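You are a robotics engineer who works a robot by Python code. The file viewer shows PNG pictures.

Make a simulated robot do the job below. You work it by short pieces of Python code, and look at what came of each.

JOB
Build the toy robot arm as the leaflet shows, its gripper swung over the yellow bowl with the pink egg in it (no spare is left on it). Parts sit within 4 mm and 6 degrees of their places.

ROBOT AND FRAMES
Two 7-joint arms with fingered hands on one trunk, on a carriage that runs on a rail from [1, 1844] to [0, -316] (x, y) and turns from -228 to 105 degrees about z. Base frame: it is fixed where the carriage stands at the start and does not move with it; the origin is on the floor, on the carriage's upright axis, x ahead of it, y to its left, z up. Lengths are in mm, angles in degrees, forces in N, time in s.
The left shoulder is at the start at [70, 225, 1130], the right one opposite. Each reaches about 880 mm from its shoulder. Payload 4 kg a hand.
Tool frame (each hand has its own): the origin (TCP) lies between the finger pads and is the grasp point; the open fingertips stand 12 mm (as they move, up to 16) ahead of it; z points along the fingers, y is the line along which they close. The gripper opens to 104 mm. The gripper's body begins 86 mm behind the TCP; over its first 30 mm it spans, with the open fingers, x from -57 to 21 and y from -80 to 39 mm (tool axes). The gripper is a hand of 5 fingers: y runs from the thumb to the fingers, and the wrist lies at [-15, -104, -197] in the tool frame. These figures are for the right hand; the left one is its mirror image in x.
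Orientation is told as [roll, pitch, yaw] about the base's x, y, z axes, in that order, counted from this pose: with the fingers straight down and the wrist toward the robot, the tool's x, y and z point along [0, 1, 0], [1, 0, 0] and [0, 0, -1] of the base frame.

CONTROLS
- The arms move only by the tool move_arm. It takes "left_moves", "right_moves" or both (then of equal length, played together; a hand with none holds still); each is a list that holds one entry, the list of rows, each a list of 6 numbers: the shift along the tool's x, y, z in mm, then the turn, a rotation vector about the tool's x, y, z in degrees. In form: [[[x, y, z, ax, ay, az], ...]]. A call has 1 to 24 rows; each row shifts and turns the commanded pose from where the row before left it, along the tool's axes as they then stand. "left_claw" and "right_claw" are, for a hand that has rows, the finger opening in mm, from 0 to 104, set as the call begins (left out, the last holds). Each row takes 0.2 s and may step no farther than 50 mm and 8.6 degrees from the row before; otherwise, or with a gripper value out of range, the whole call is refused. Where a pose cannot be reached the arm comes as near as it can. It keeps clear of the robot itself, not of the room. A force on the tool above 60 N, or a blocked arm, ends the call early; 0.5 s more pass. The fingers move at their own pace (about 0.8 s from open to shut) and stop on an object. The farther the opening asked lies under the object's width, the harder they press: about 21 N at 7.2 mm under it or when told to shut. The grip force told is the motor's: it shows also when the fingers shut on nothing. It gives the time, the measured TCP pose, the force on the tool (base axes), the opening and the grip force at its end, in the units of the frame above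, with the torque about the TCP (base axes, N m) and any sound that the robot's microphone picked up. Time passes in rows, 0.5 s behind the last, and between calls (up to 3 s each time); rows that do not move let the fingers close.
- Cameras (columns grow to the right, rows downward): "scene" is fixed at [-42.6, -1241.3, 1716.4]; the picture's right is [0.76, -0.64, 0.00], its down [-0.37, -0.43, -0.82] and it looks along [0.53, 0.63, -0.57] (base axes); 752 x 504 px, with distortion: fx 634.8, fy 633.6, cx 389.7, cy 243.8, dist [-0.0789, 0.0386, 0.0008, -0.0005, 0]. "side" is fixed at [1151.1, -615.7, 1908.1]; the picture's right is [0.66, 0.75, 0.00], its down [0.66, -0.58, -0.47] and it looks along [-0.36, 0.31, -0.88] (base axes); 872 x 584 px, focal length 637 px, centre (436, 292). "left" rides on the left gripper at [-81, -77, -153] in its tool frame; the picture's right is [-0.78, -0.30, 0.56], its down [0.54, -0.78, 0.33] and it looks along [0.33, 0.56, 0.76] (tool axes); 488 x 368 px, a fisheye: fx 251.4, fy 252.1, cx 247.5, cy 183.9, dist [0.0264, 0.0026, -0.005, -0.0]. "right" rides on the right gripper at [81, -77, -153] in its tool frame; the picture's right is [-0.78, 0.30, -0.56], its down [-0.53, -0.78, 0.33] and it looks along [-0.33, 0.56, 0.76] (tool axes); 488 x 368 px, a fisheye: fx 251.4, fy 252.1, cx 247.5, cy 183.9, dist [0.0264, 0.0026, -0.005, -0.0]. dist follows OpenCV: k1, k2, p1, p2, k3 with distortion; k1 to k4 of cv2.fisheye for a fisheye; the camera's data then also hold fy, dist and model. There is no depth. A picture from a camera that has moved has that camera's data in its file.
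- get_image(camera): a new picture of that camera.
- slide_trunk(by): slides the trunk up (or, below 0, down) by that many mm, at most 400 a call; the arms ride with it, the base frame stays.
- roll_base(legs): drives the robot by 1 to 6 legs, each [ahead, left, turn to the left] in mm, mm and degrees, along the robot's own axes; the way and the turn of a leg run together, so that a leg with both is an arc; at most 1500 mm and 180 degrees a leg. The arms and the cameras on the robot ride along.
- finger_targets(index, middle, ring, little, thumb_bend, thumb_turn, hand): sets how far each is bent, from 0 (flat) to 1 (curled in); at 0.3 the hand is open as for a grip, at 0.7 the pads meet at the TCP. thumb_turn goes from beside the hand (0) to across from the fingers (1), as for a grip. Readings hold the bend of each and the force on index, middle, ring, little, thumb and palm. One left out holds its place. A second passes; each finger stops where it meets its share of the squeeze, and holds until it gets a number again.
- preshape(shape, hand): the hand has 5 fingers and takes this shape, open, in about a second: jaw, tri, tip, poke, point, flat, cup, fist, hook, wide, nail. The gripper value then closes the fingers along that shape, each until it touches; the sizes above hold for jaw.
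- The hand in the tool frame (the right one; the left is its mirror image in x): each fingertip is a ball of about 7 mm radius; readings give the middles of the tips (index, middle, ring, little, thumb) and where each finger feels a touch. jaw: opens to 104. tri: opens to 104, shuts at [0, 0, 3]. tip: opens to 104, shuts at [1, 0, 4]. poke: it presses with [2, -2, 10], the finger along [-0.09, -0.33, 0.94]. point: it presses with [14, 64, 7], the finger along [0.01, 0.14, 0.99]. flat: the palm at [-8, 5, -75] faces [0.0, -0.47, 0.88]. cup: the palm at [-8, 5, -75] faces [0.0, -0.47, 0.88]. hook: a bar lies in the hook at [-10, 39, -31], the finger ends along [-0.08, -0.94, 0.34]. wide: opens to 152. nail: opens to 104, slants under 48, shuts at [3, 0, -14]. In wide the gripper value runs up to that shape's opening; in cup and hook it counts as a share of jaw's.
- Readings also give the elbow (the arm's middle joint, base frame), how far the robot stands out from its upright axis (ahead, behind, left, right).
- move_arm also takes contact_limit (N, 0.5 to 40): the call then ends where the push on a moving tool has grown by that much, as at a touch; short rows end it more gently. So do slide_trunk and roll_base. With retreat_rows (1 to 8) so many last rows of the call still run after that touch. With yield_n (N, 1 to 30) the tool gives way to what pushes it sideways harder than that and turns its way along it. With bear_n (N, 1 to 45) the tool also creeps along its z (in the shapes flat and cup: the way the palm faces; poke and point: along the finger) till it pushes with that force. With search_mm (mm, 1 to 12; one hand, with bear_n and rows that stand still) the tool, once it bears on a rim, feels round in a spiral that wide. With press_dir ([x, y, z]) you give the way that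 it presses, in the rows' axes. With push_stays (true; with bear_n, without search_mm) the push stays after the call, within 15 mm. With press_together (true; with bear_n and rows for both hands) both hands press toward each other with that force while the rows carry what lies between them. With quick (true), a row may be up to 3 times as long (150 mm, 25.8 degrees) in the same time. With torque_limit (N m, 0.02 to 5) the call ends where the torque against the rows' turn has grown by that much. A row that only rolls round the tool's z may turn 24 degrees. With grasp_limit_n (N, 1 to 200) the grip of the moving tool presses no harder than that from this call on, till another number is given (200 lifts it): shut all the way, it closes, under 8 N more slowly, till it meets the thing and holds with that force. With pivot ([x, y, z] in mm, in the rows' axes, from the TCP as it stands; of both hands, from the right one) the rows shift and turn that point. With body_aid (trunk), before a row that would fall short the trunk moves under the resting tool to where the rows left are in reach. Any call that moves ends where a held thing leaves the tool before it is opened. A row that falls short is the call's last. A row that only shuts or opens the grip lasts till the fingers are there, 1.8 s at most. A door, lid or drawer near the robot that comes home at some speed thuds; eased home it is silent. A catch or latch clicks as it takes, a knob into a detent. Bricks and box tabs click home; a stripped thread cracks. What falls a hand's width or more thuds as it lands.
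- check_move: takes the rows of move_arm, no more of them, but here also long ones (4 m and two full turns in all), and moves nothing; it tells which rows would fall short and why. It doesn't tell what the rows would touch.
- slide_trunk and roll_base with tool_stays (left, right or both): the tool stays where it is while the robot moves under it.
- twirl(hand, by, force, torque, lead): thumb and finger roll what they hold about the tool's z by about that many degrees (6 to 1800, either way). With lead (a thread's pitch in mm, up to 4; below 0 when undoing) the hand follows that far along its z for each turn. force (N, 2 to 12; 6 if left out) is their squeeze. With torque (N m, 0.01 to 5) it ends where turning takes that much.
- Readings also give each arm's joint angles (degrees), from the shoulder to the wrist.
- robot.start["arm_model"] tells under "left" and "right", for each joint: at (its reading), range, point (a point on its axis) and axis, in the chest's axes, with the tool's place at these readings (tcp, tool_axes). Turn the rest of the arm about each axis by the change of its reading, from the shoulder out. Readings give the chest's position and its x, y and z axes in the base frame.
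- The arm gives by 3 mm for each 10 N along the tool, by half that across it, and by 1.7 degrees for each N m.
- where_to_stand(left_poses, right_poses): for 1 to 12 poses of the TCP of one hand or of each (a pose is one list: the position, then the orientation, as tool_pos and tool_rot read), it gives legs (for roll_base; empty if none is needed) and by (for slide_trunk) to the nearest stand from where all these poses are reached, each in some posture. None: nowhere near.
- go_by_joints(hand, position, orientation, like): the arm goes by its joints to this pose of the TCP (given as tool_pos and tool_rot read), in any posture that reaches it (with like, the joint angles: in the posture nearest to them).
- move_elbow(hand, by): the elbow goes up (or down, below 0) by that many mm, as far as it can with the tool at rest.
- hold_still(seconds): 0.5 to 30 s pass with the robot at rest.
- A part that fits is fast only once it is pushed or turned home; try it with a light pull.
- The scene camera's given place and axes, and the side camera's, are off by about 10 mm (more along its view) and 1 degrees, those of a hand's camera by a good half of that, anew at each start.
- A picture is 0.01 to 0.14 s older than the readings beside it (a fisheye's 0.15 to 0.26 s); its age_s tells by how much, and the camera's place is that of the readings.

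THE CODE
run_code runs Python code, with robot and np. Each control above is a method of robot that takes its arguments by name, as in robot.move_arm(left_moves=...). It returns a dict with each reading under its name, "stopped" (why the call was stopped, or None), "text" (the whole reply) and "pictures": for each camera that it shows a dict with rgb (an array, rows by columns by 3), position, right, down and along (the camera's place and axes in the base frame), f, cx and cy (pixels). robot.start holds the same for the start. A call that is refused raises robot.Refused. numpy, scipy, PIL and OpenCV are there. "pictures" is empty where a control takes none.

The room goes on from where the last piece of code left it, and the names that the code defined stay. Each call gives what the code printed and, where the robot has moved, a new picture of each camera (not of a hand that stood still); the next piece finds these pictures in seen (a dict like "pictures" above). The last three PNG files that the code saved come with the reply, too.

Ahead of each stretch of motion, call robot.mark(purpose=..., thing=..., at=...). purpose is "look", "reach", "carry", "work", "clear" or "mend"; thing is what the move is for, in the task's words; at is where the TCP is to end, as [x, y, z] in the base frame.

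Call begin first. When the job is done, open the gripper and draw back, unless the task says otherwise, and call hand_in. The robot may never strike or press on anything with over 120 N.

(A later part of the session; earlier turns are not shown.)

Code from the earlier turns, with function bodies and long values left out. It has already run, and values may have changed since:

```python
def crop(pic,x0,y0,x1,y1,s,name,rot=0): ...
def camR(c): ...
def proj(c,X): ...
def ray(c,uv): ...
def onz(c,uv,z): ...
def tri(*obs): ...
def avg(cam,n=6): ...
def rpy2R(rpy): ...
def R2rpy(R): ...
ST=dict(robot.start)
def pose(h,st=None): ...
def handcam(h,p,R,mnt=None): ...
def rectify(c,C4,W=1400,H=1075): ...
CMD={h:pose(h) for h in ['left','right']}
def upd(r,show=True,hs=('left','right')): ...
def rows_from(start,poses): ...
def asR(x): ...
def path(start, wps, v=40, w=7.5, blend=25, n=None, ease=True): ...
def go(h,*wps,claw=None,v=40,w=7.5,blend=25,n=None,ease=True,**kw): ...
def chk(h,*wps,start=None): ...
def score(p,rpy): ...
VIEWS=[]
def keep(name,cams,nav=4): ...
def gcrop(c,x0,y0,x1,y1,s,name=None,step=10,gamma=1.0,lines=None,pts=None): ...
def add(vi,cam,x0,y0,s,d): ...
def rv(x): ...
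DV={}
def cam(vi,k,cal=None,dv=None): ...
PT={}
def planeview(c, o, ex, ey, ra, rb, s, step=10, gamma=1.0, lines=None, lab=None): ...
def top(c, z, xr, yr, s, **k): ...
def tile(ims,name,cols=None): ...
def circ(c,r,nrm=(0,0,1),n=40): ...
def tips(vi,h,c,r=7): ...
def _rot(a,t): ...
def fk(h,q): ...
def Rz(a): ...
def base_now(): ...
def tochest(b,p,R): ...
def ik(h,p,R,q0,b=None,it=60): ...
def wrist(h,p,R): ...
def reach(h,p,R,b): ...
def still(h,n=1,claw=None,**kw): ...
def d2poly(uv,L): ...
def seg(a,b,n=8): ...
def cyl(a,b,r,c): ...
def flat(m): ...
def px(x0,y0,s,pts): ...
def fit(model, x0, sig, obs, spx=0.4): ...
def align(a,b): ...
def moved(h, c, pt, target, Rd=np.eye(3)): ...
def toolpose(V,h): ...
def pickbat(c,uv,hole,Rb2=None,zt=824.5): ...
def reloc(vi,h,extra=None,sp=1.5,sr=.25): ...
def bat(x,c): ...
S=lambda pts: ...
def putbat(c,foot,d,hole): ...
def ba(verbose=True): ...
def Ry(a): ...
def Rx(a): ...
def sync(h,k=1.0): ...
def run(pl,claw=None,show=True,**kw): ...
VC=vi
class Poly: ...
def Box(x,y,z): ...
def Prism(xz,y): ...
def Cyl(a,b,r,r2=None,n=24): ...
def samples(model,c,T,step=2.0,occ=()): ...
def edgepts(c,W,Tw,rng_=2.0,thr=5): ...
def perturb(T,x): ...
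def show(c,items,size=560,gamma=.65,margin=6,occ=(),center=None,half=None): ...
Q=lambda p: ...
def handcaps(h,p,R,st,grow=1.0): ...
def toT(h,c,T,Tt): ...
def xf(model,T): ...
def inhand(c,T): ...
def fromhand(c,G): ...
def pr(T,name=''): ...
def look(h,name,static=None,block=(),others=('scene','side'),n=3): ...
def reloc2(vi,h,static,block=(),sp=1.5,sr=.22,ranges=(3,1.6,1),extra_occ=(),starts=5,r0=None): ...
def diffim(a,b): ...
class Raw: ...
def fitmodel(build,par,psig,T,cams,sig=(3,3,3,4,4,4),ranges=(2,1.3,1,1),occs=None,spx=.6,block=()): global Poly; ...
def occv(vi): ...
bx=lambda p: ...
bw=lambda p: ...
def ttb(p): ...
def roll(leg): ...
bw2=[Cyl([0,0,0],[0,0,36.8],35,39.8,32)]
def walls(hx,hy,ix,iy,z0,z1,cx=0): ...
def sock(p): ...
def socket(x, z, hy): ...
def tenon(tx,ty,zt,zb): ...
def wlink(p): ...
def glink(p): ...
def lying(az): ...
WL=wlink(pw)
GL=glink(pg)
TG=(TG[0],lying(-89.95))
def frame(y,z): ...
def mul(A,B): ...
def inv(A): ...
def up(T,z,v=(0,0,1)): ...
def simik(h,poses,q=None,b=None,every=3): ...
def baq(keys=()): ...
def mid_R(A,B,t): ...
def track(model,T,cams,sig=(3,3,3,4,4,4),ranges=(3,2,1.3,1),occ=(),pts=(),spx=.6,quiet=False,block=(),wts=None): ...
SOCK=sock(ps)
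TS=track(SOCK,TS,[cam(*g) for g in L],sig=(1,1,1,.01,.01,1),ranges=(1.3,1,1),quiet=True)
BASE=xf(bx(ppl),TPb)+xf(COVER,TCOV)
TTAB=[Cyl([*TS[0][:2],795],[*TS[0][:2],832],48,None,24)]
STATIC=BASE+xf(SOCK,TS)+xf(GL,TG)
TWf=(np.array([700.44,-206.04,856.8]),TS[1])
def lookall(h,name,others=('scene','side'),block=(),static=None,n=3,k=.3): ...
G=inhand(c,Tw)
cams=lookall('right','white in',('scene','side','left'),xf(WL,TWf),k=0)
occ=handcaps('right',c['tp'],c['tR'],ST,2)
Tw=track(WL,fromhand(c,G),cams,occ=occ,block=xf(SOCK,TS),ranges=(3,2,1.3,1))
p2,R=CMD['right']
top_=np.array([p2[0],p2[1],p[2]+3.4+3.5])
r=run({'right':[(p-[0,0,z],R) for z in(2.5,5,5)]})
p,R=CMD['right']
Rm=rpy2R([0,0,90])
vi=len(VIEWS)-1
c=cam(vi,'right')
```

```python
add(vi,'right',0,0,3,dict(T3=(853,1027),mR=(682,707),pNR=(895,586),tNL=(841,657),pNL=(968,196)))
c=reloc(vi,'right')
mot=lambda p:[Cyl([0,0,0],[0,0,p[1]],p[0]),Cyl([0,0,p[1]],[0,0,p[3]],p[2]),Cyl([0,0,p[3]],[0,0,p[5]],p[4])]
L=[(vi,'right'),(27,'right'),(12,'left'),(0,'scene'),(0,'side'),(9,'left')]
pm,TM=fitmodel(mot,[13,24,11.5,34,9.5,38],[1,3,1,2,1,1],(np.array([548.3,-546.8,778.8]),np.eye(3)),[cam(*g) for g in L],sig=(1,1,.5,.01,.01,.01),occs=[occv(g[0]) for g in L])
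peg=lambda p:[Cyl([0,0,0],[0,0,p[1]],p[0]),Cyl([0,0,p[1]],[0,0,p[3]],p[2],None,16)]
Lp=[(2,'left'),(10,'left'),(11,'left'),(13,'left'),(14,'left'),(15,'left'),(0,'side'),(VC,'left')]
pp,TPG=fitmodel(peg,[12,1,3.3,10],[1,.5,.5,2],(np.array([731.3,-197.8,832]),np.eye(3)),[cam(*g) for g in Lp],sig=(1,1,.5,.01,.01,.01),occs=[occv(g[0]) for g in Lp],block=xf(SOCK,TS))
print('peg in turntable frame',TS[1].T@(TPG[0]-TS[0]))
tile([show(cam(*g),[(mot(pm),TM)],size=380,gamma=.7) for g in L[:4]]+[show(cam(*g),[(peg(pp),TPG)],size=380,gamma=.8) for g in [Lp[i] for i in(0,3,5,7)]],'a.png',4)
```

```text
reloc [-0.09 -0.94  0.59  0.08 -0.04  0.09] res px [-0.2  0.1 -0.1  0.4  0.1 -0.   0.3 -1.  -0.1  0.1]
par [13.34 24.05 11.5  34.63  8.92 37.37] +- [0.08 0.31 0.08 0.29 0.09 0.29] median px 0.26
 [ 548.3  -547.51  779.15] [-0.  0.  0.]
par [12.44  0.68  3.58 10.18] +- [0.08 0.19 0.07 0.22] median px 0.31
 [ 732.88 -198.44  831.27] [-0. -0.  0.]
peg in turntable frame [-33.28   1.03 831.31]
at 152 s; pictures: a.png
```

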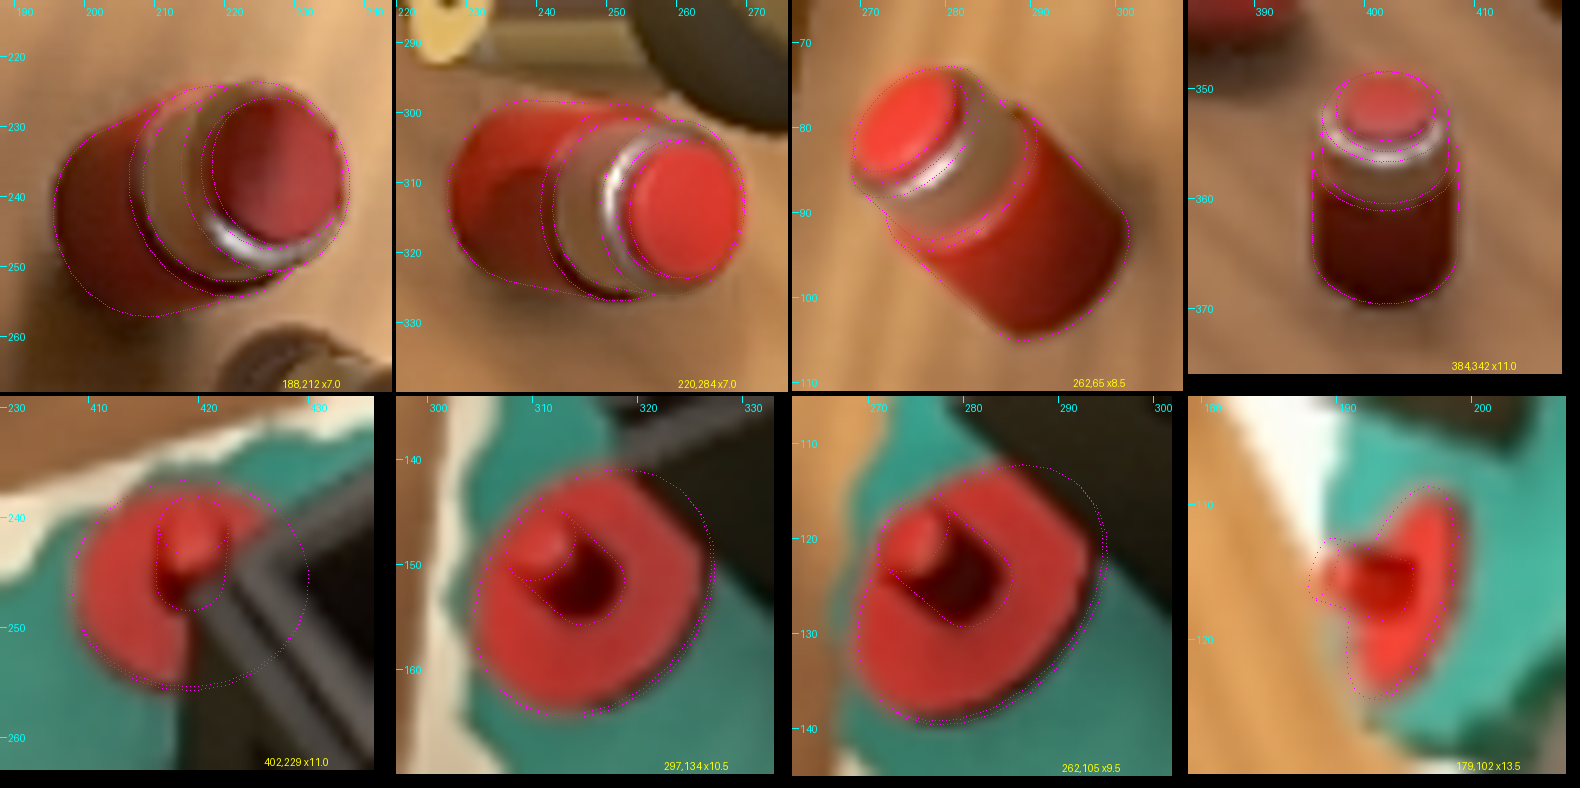

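```python
MOT=mot([13,24,11.4,34.5,9,37.5]);PEG=peg([12.3,.7,3.5,10.1])
print(c['tp']-CMD['right'][0]);CMD['right']=((c['tp']+CMD['right'][0])/2,CMD['right'][1])
p=np.array([548.3,-547.4,798.5])+Rm@[0,1,0]
go('right',(p,Rm),v=18)
r=still('right',4,claw=10,grasp_limit_n=16);print(r['right_fingertips'],r.get('right_touch'))
robot.mark(purpose='carry',thing='red motor',at=[733,-198,852])
q=np.array([732.9,-197.5,851.5])
go('right',(p+[0,0,105],Rm),([735,-370,912],Rm),(q+[3,0,55],Rm),v=34,blend=22)
go('right',(q+[0,0,17],Rm),v=13)
cams=lookall('right','red over',('scene','side','left'),xf(WL,TWf)+xf(MOT,(q+[0,0,-2.5],np.eye(3))),STATIC+xf(WL,TWf));c=cams[0];occ=handcaps('right',c['tp'],c['tR'],ST,1)
Tm=track(MOT,(c['tp']-[0,1,19.5],np.eye(3)),cams,occ=occ,block=xf(WL,TWf)+xf(SOCK,TS),sig=(2,2,2,4,4,.01));pr(Tm,'motor')
tile([show(k,[(MOT,Tm),(PEG,TPG,(0,255,255))],size=400,gamma=.7,occ=occ,margin=10) for k in cams],'a.png',4)
```

```text
[-1.6  -2.17  3.14]
t 152.8 right [549.5, -548.7, 799.7] [0.1, -0.1, 89.7] F [-0.4, 0.3, 0.0] M [0.0, 0.01, 0.02] w 46.7 gf 0.1 ff [0.0, 0.0, 0.0, 0.0, 0.0, 0.0]
t 154.3 right [549.4, -548.5, 799.7] [0.1, -0.1, 89.7] F [0.4, -0.4, 0.5] M [-0.01, -0.02, -0.01] w 18.5 gf 16.5 ff [8.2, 5.7, 0.0, 0.0, 13.9, 0.0]
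[[8.6, 15.8, 4.5], [-8.2, 13.3, 3.0], [-25.5, -6.7, -62.3], [-36.2, -7.6, -68.2], [-0.2, -18.5, 3.0]] [[7.7, 12.4, 3.9], [-8.0, 9.9, 3.8], None, None, [1.2, -13.5, 3.3]]
t 158.2 right [734.6, -195.8, 908.6] [0.1, 0.0, 89.7] F [-0.5, 0.1, 0.1] M [-0.03, -0.02, -0.01] w 18.2 gf 16.4 ff [8.5, 5.6, 0.1, 0.0, 13.7, 0.0]
t 159.5 right [733.1, -196.8, 869.3] [0.1, -0.1, 89.7] F [0.2, 0.3, 0.3] M [0.01, -0.01, -0.02] w 18.3 gf 15.6 ff [9.1, 6.3, 0.0, 0.0, 15.2, 0.1]
reloc2 [ 0.21 -0.52 -0.65 -0.26 -0.32 -0.07] n 451 scores [203, 203, 202, 201, 200]
reloc2 [ 0.1   0.06 -1.06  0.08  0.01  0.01] n 479 scores [229, 229, 229, 229, 228]
seen-cmd [-0.05  0.09 -0.16]
track [ 0.46  0.15  0.1  -2.78 -1.49  0.  ] +- [0.47 0.5  0.29 0.87 0.85 0.01] n/med [(64, 0.48), (28, 0.28), (9, 0.23), (58, 0.52)]
motor [ 733.3  -198.27  848.94] [-2.78 -1.49  0.04]
at 160 s; pictures: scene, right, side, a.png
```

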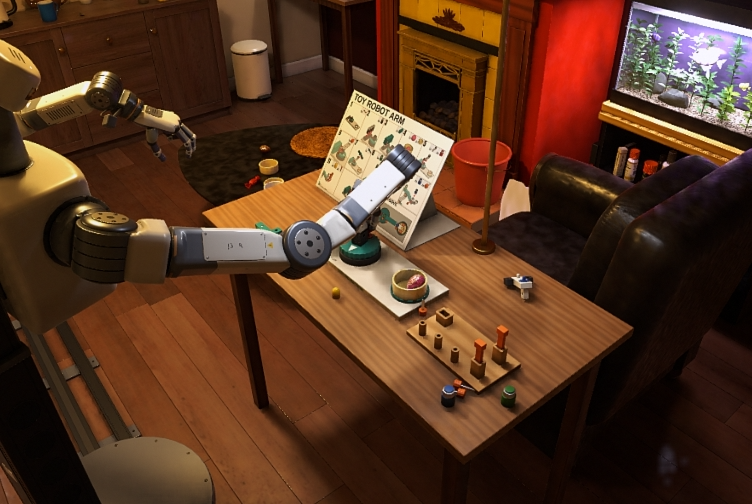

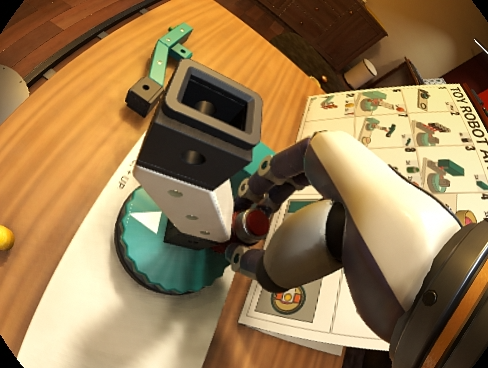

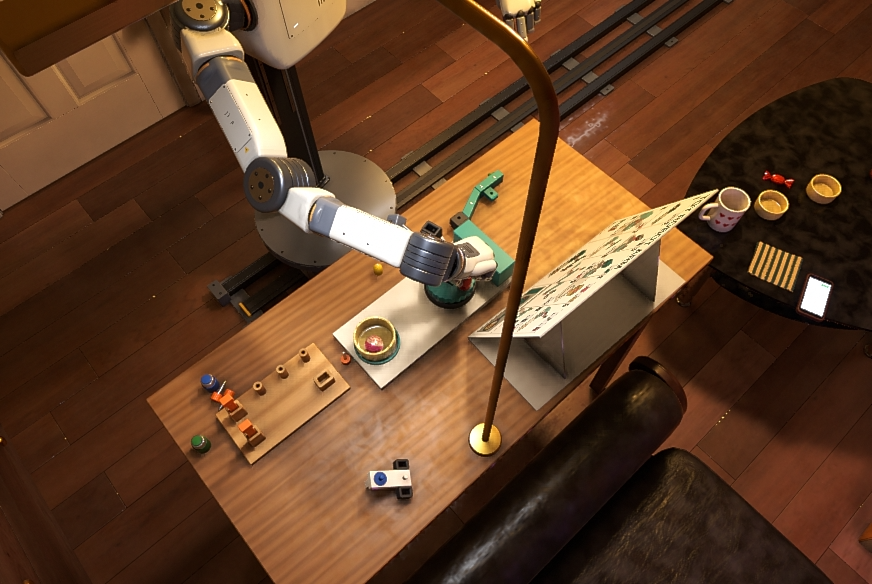

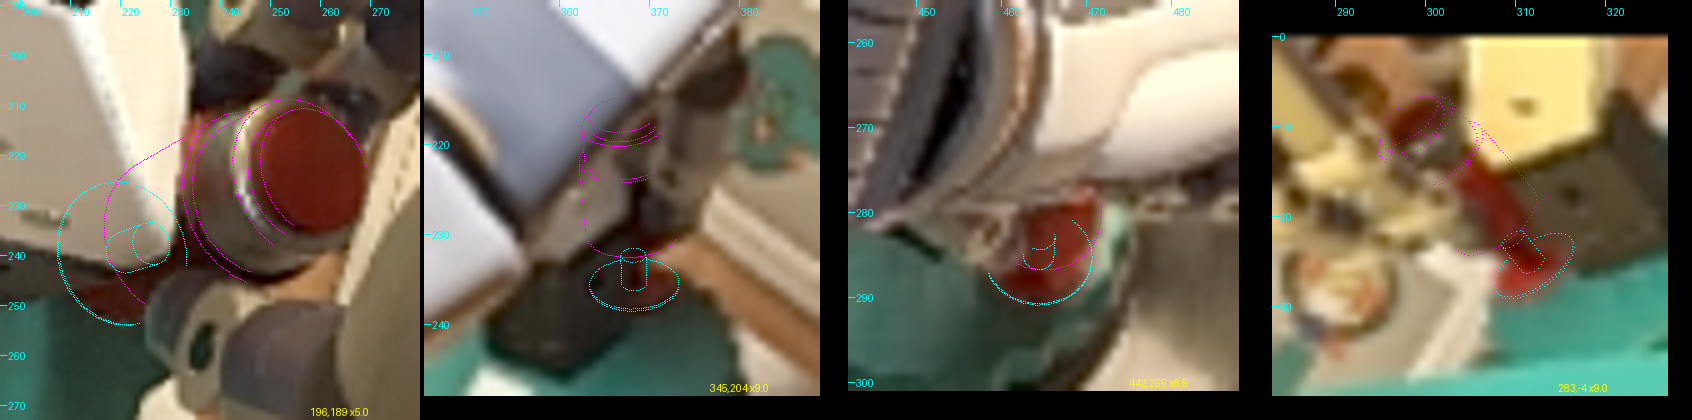

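```python
CMD['right']=(c['tp'].copy(),CMD['right'][1])
p1,R1=moved('right',c,Tm[0],[732.8,-198.3,846],Rx(2)@Ry(1))
r=run({'right':[(p1,R1)]+[(p1-[0,0,z],R1) for z in(3,6,9,12,15,18)]},contact_limit=6)
zb=CMD['right'][0][2]-p1[2]+846;print('bottom about',zb,r.get('heard'))
```

```text
t 161.3 right [733.2, -197.9, 852.8] [0.9, -2.5, 90.0] F [1.5, 1.9, 5.0] M [-0.04, 0.01, 0.03] w 18.3 gf 16.0 ff [10.4, 7.7, 0.0, 0.1, 15.0, 0.0]
heard snap
bottom about 828.0 snap
at 161 s; pictures: scene, right, side
```

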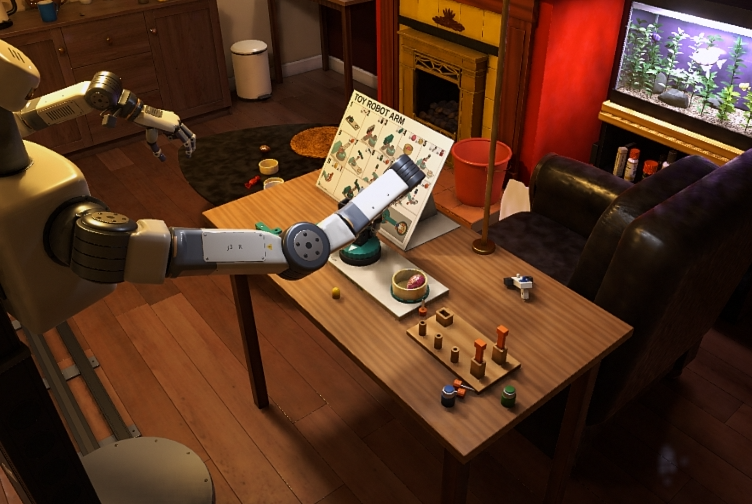

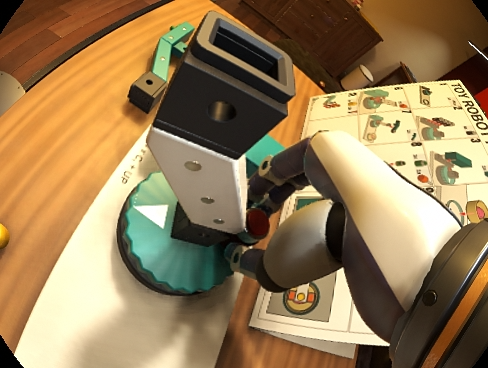

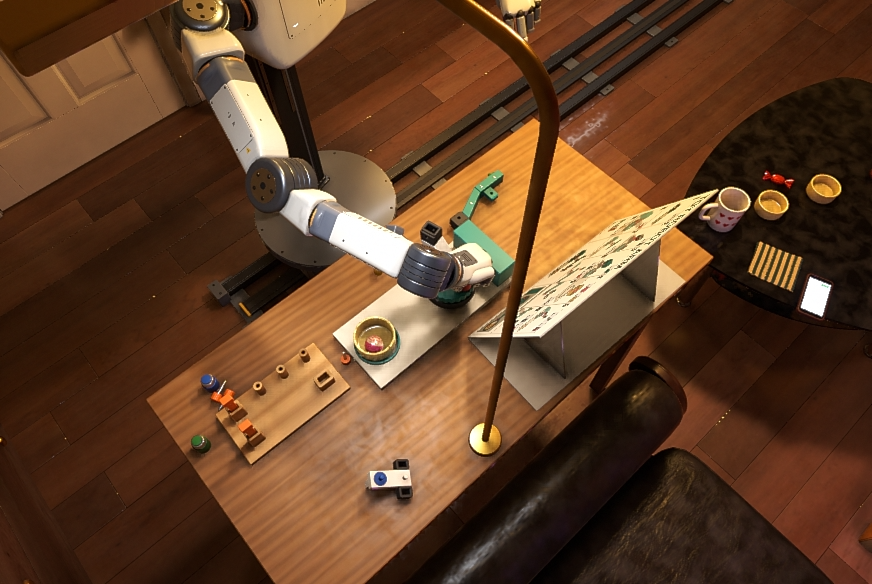

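```python
V=keep('red on',['right']);VRED=len(VIEWS)-1
def pull(h,back,more,d=(0,0,1),lim=2.0):
    p,R=CMD[h];d=np.array(d,float);t=back+more
    r=run({h:[(p+d*x,R) for x in(t*.5,t,t,t)]});f=np.array(r[h+'_mean force'])@d;print('pull force',round(f,1));return f<-lim
robot.mark(purpose='work',thing='red motor',at=[733,-198,855])
ok=pull('right',4,4)
if ok:
    robot.mark(purpose='clear',thing='red motor',at=[735,-330,930])
    p,R=CMD['right'];run({'right':[(p-[0,0,4],R)]*2},{'right':38},show=False)
    go('right',(p+[3,0,45],R),v=20,show=False)
    go('right',([738,-215,930],Rm),([735,-340,935],rpy2R([0,0,70])),([690,-440,900],rpy2R([0,0,5])),([682,-459,875],rpy2R([0,0,-14])),v=36,blend=25)
    r=upd(robot.preshape(shape='tip',hand='right'),hs=('right',));print(r['right_fingertips'],r['right_joint angles'])
pinm=lambda p:[Cyl([0,0,-p[1]],[0,0,0],p[0]),Cyl([0,0,0],[0,0,p[3]],p[2],None,16)]
L=[(23,'right'),(25,'right'),(28,'right'),(30,'right'),(24,'right'),(0,'scene'),(0,'side')]
ppin,TP0=fitmodel(pinm,[9,12,2.8,30],[1,2,.5,3],(np.array([682.2,-459,791]),np.eye(3)),[cam(*g) for g in L],sig=(1,1,1,.01,.01,.01),occs=[occv(g[0]) for g in L],block=BASE)
tile([show(cam(*g),[(pinm(ppin),TP0)],size=380,gamma=.8) for g in L],'a.png',4)
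```

```text
t 162.2 right [733.4, -198.8, 853.1] [1.2, -2.1, 89.9] F [4.2, 1.2, -4.1] M [-0.03, -0.04, -0.02] w 18.0 gf 16.8 ff [8.8, 7.3, 0.1, 0.1, 14.3, 0.0]
pull force -3.4
t 168.0 right [682.0, -458.9, 875.3] [0.2, 0.1, -14.0] F [-0.6, -0.6, 0.2] M [0.01, -0.01, -0.04] w 39.8 gf 0.0 ff [0.0, 0.1, 0.1, 0.0, 0.1, 0.1]
t 168.9 right [682.1, -459.0, 875.5] [0.2, 0.1, -13.8] F [0.3, 0.3, -0.4] M [-0.02, 0.0, 0.02] w 95.8 gf 0.1 ff [0.0, 0.0, 0.0, 0.1, 0.0, 0.1]
[[-0.7, 56.9, 1.9], [-8.2, -3.8, -44.5], [-24.1, -7.0, -55.5], [-36.7, -8.0, -61.9], [0.1, -58.0, 2.2]] [33.5, 67.7, -26.0, 94.0, 47.3, -72.6, 43.5]
par [ 8.66 12.24  2.63 29.61] +- [0.06 0.57 0.06 0.43] median px 0.26
 [ 682.67 -458.92  792.36] [0. 0. 0.]
at 169 s; pictures: scene, right, side, a.png
```

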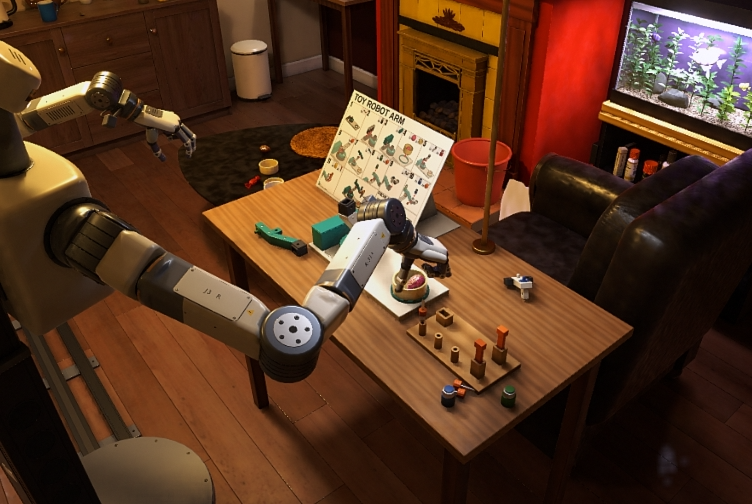

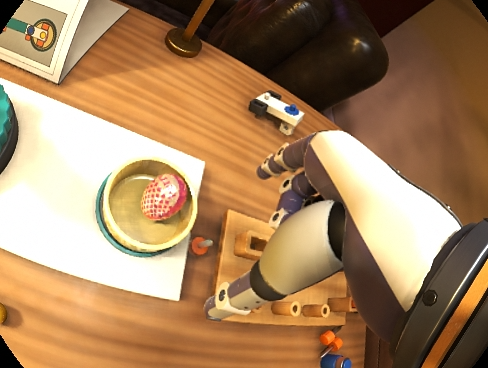

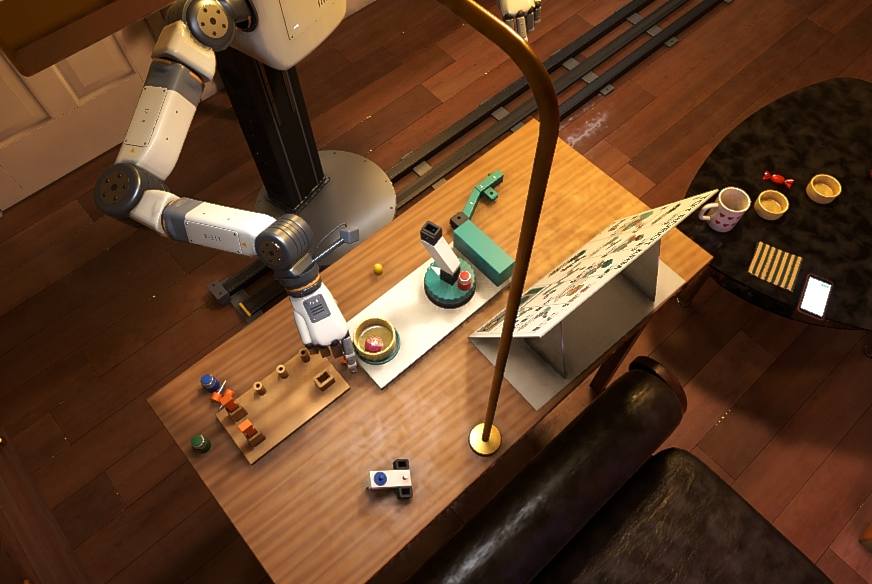

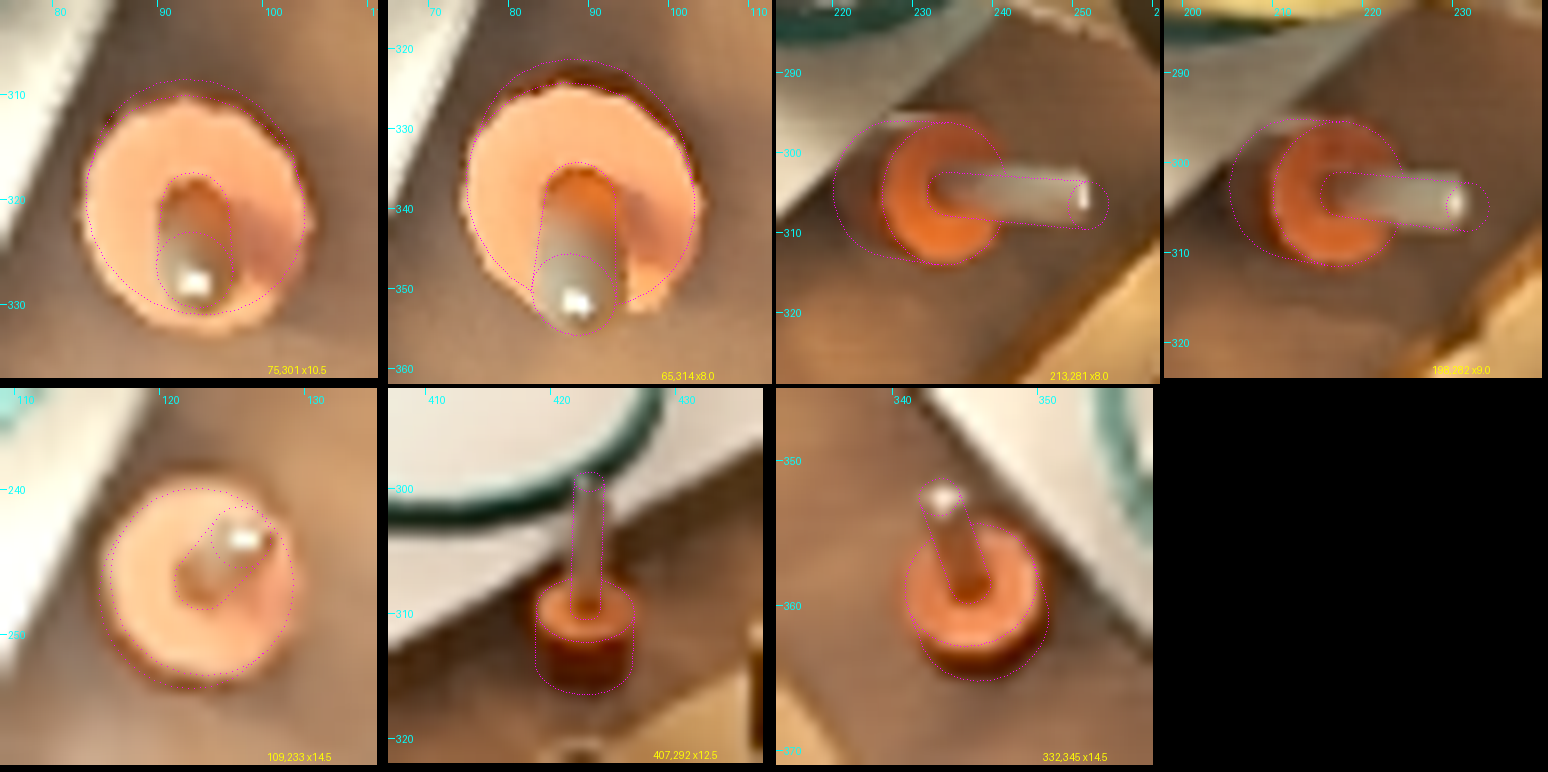

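```python
PIN=[Cyl([0,0,-12.3],[0,0,0],9),Cyl([0,0,0],[0,0,28],2.9,None,16),Cyl([0,0,28],[0,0,31],2.9,1.2,16)]
robot.mark(purpose='reach',thing='orange pin',at=[682,-459,817])
Rp=rpy2R([0,0,-14])
go('right',([682.3,-459,838],Rp),v=14,claw=22)
print(ST['right_fingertips'])
TRAY=[Box((-60,60),(-110,110),(779,789))];tc=np.mean([PT[k] for k in('tNL','tNR','tFR','tFL')],0);TT=(tc*[1,1,0],Rz(-1.0))
ptr,TT=fitmodel(bx,[120,220,10],[3,3,2],(tc-[0,0,10],Rz(-1)),[cam(*g) for g in[(0,'scene'),(0,'side'),(24,'right'),(12,'left'),(23,'right'),(27,'right')]],sig=(2,2,1,.01,.01,1),occs=[occv(g) for g in(0,0,24,12,23,27)])
BASE=BASE+xf(bx(ptr),TT)+[Cyl([*PT[k][:2],789.5],PT[k],8,None,16) for k in('T1','T2','T3')]
TOY=xf(SOCK,TS)+xf(WL,TWf)+xf(MOT,(TPG[0]+[0,0,.7],np.eye(3)));STATIC=BASE+TOY+xf(GL,TG);TTAB=TTAB+xf(bw2,(np.array([698,-395.5,795]),np.eye(3)))
cams=lookall('right','pin0 above',('scene','side'));c=cams[0];occ=handcaps('right',c['tp'],c['tR'],ST,1)
T0=track(PIN,(np.array([682.3,-459,791.5]),np.eye(3)),cams,occ=occ,sig=(1.5,1.5,.5,.01,.01,.01),block=BASE,ranges=(2,1.3,1));pr(T0)
tp=[c['tp']+c['tR']@np.array(ST['right_fingertips'][i]) for i in(0,4)]
gcrop(c,190,180,290,290,9,'a.png',gamma=.7,lines=[circ(t,7,t-c['position']) for t in tp]+[(circ(T0[0],9),(0,255,255)),(circ(T0[0]+[0,0,28],2.9),(0,255,255))])
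```

```text
t 171.4 right [682.7, -460.4, 838.2] [0.2, 0.1, -13.8] F [-0.3, 0.0, -0.5] M [0.02, -0.01, -0.02] w 29.1 gf 0.1 ff [0.0, 0.0, 0.1, 0.1, 0.0, 0.1]
[[0.4, 19.9, 4.3], [-8.7, -3.8, -47.6], [-24.1, -7.0, -55.5], [-36.7, -8.0, -61.9], [0.3, -23.7, 2.6]]
par [118.91 218.84  10.1 ] +- [0.09 0.12 0.16] median px 0.15
 [ 670.63 -595.23  779.56] [-0.    0.   -1.15]
reloc2 [ 0.82 -0.29 -0.6  -0.17 -0.14  0.02] n 1154 scores [186, 186, 186, 186, 186]
seen-cmd [ 1.77 -1.53  0.2 ]
track [ 0.41  0.53  0.12 -0.   -0.    0.  ] +- [0.11 0.14 0.23 0.01 0.01 0.01] n/med [(80, 0.35), (87, 0.3), (3, 0.08)]
 [ 682.71 -458.47  791.62] [-0. -0.  0.]
at 172 s; pictures: scene, right, side, a.png
```

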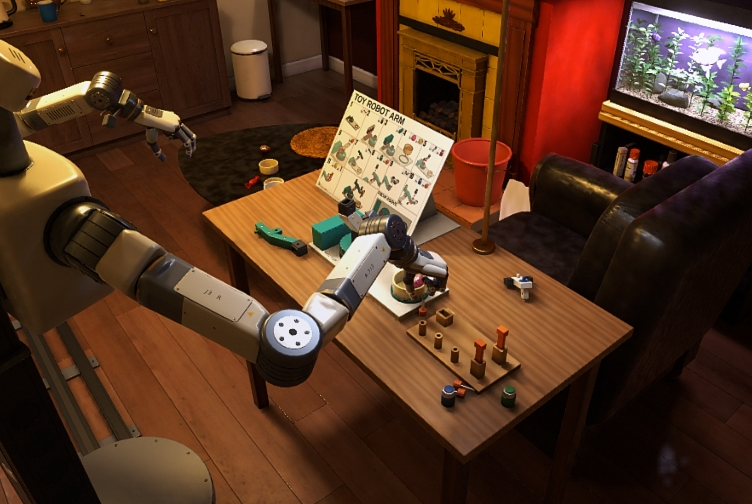

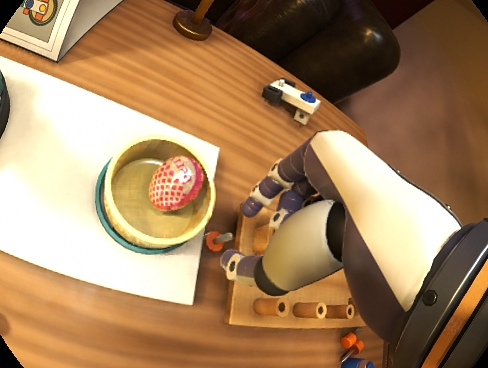

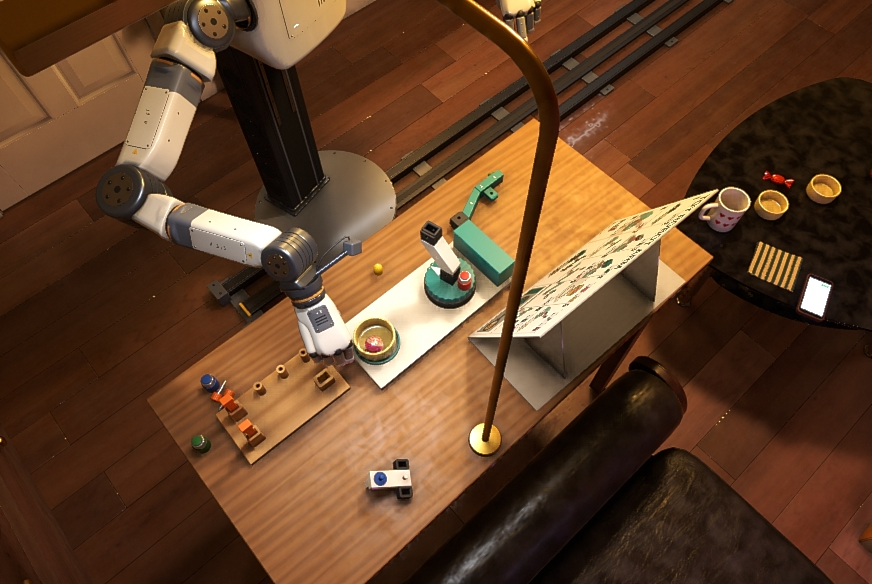

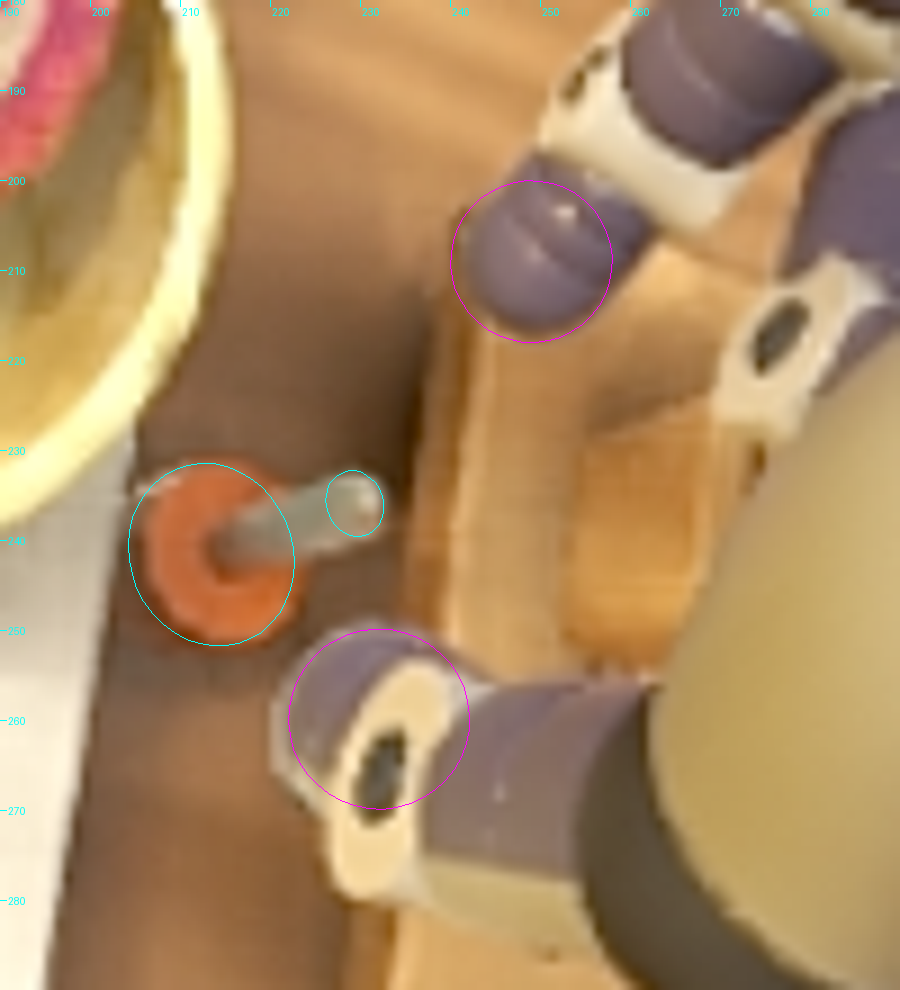

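```python
import inspect
from PIL import Image
ims={k:robot.get_image(camera=k)['pictures'][k] for k in ['scene','side','right']}
for k,v in ims.items():
    Image.fromarray(v['rgb']).resize((v['rgb'].shape[1]*2,v['rgb'].shape[0]*2),Image.LANCZOS).save(f'now_{k}.png')
print(PIN if not isinstance(PIN,list) else len(PIN), T0)
```

```text
3 (array([ 682.71, -458.47,  791.62]), array([[ 1., -0., -0.],
       [ 0.,  1.,  0.],
       [ 0., -0.,  1.]]))
at 172 s; pictures: now_scene.png, now_side.png, now_right.png
```

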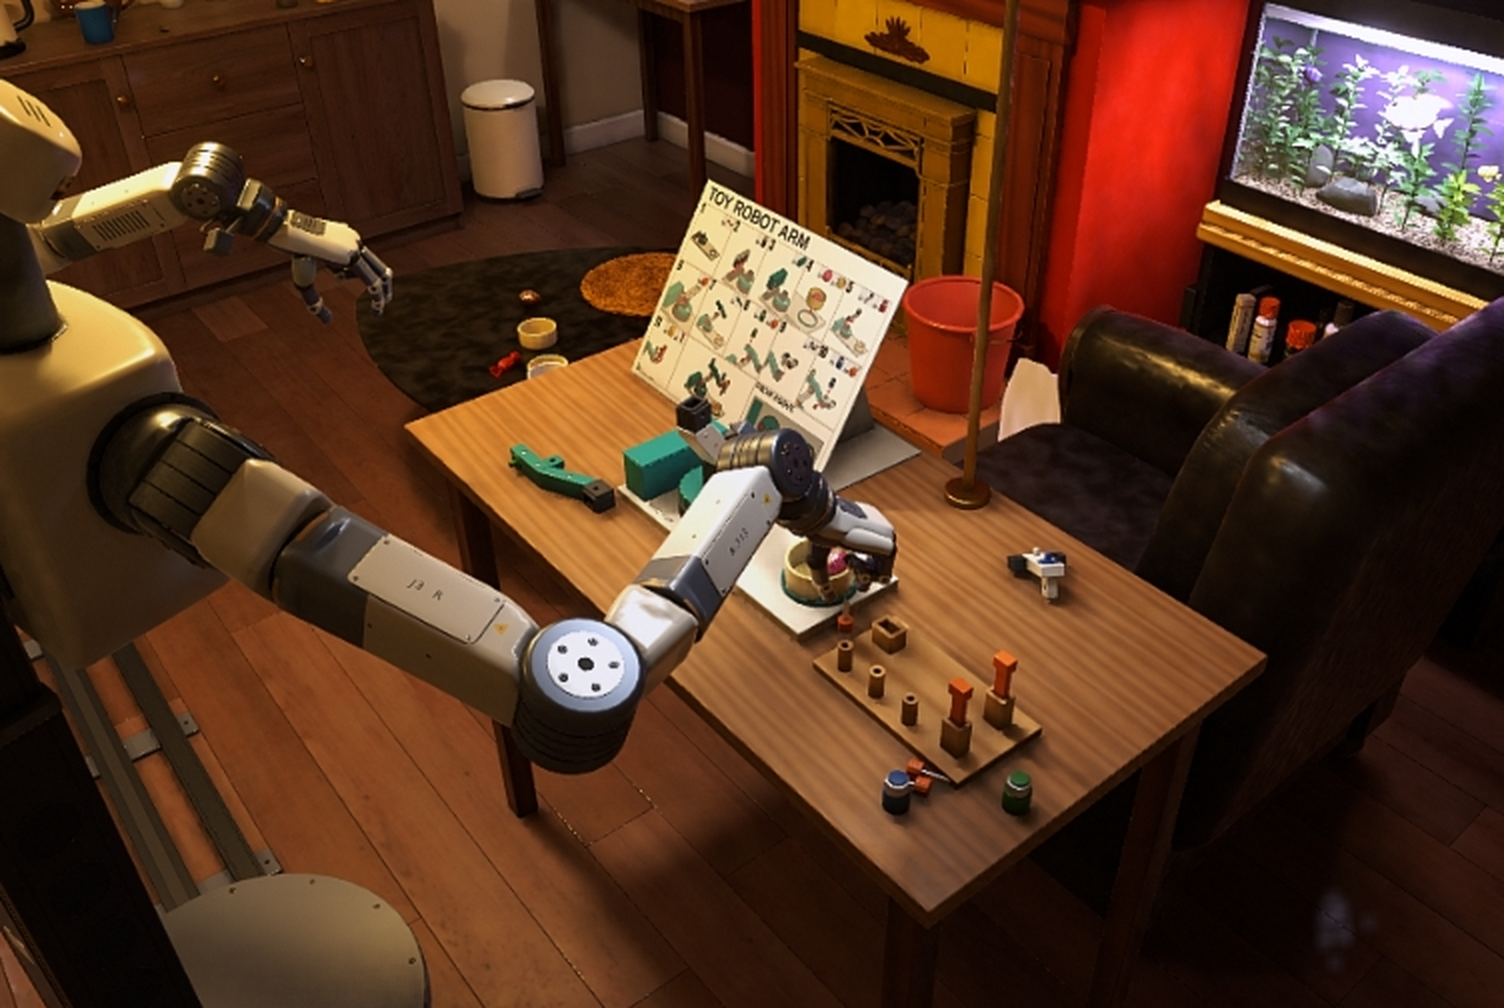

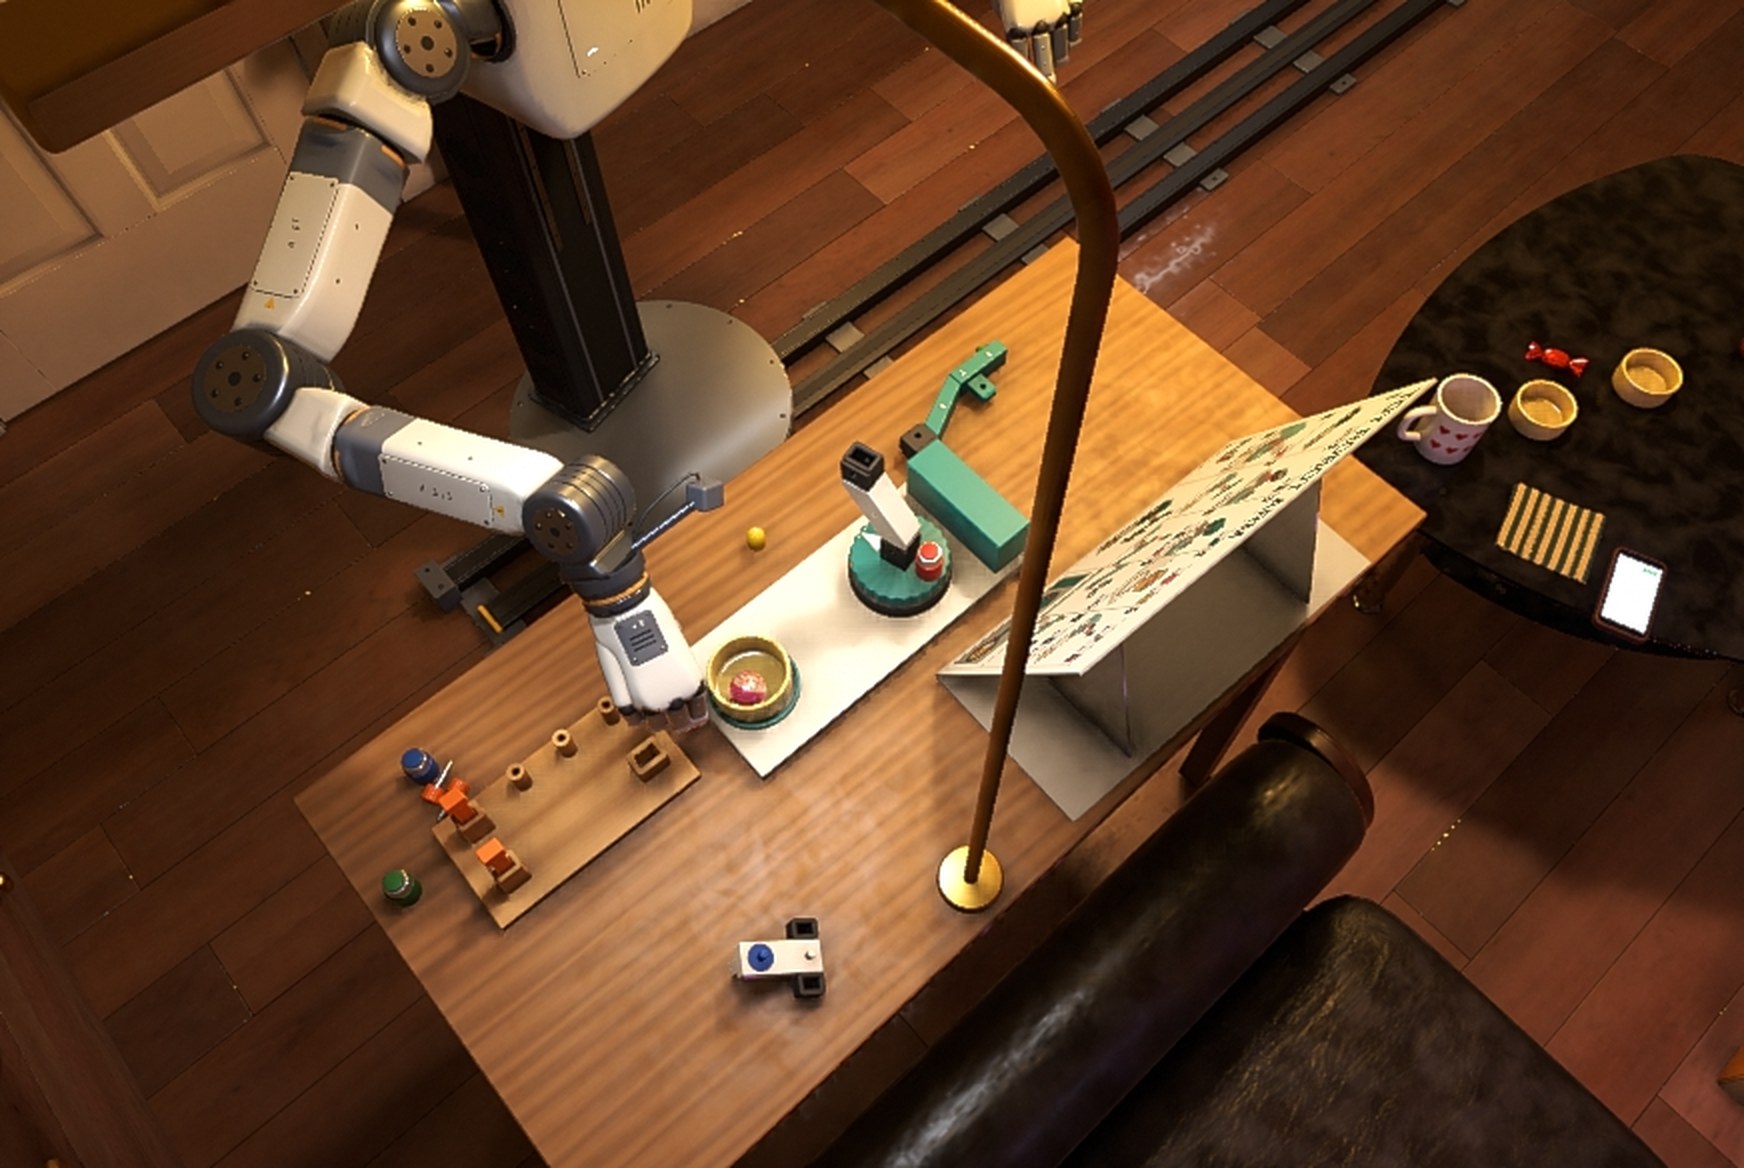

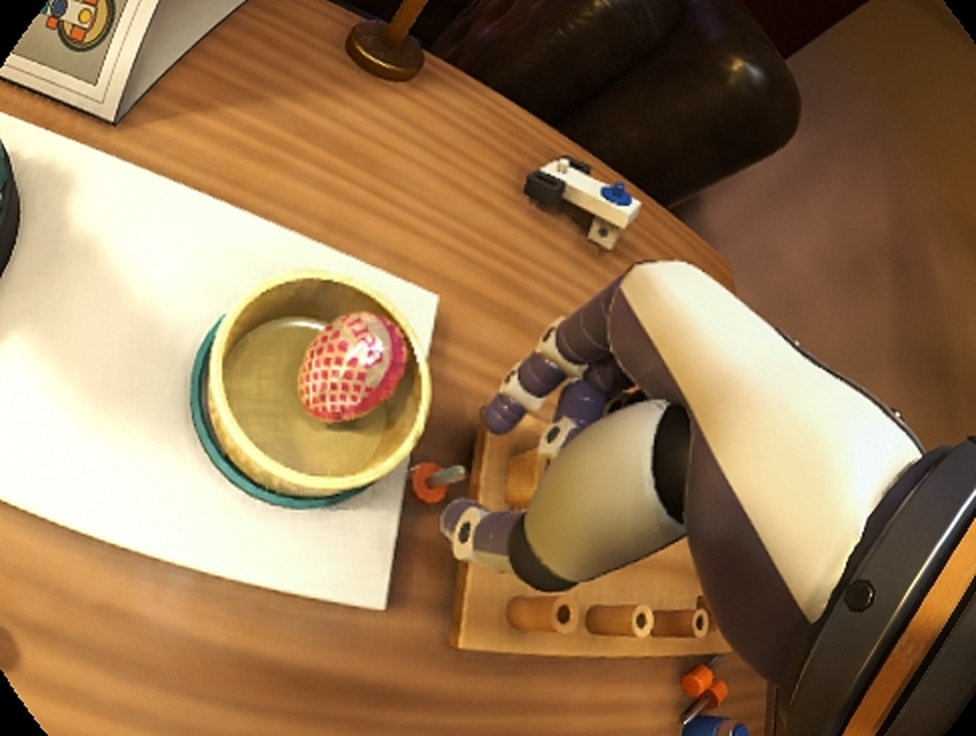

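```python
robot.mark(purpose='reach',thing='orange pin',at=[681,-458,817])
r=go('right',((680.8,-458.4,817),Rp),v=11,contact_limit=4)
cams=lookall('right','pin0 down');c=cams[0]
print(c['tp'],ST['right_fingertips'])
T0b=track(PIN,T0,cams[:2],sig=(2,2,.3,.1,.1,.1),occ=handcaps('right',c['tp'],c['tR'],ST,2))
print(T0b)
print('in hand',inhand(c,T0b)[0])
tile([show(c,[(PIN,T0b)],half=35),show(cams[1],[(PIN,T0b)],half=22)],'a.png')
```

```text
t 172.8 right [679.6, -459.8, 818.5] [0.2, 0.1, -13.8] F [0.2, 0.0, -0.2] M [-0.02, 0.0, 0.02] w 20.8 gf 0.1 ff [0.1, 0.0, 0.1, 0.0, 0.0, 0.0]
reloc2 [ 0.84  0.13  1.69 -0.15 -0.2  -0.03] n 1230 scores [217, 217, 217, 217, 217]
seen-cmd [-0.3  -1.15  2.31]
[ 680.5  -459.55  819.31] [[-0.7, 18.2, 4.7], [-8.7, -3.8, -47.6], [-26.3, -6.2, -54.5], [-35.7, -8.1, -60.9], [0.0, -18.8, 2.9]]
track [-0.19  0.02 -0.02 -0.   -0.04  0.  ] +- [0.12 0.15 0.2  0.1  0.1  0.1 ] n/med [(68, 0.32), (89, 0.34)]
(array([ 682.52, -458.45,  791.59]), array([[ 1., -0., -0.],
       [ 0.,  1.,  0.],
       [ 0., -0.,  1.]]))
in hand [ 1.56  1.64 27.73]
at 173 s; pictures: scene, right, side, a.png
```

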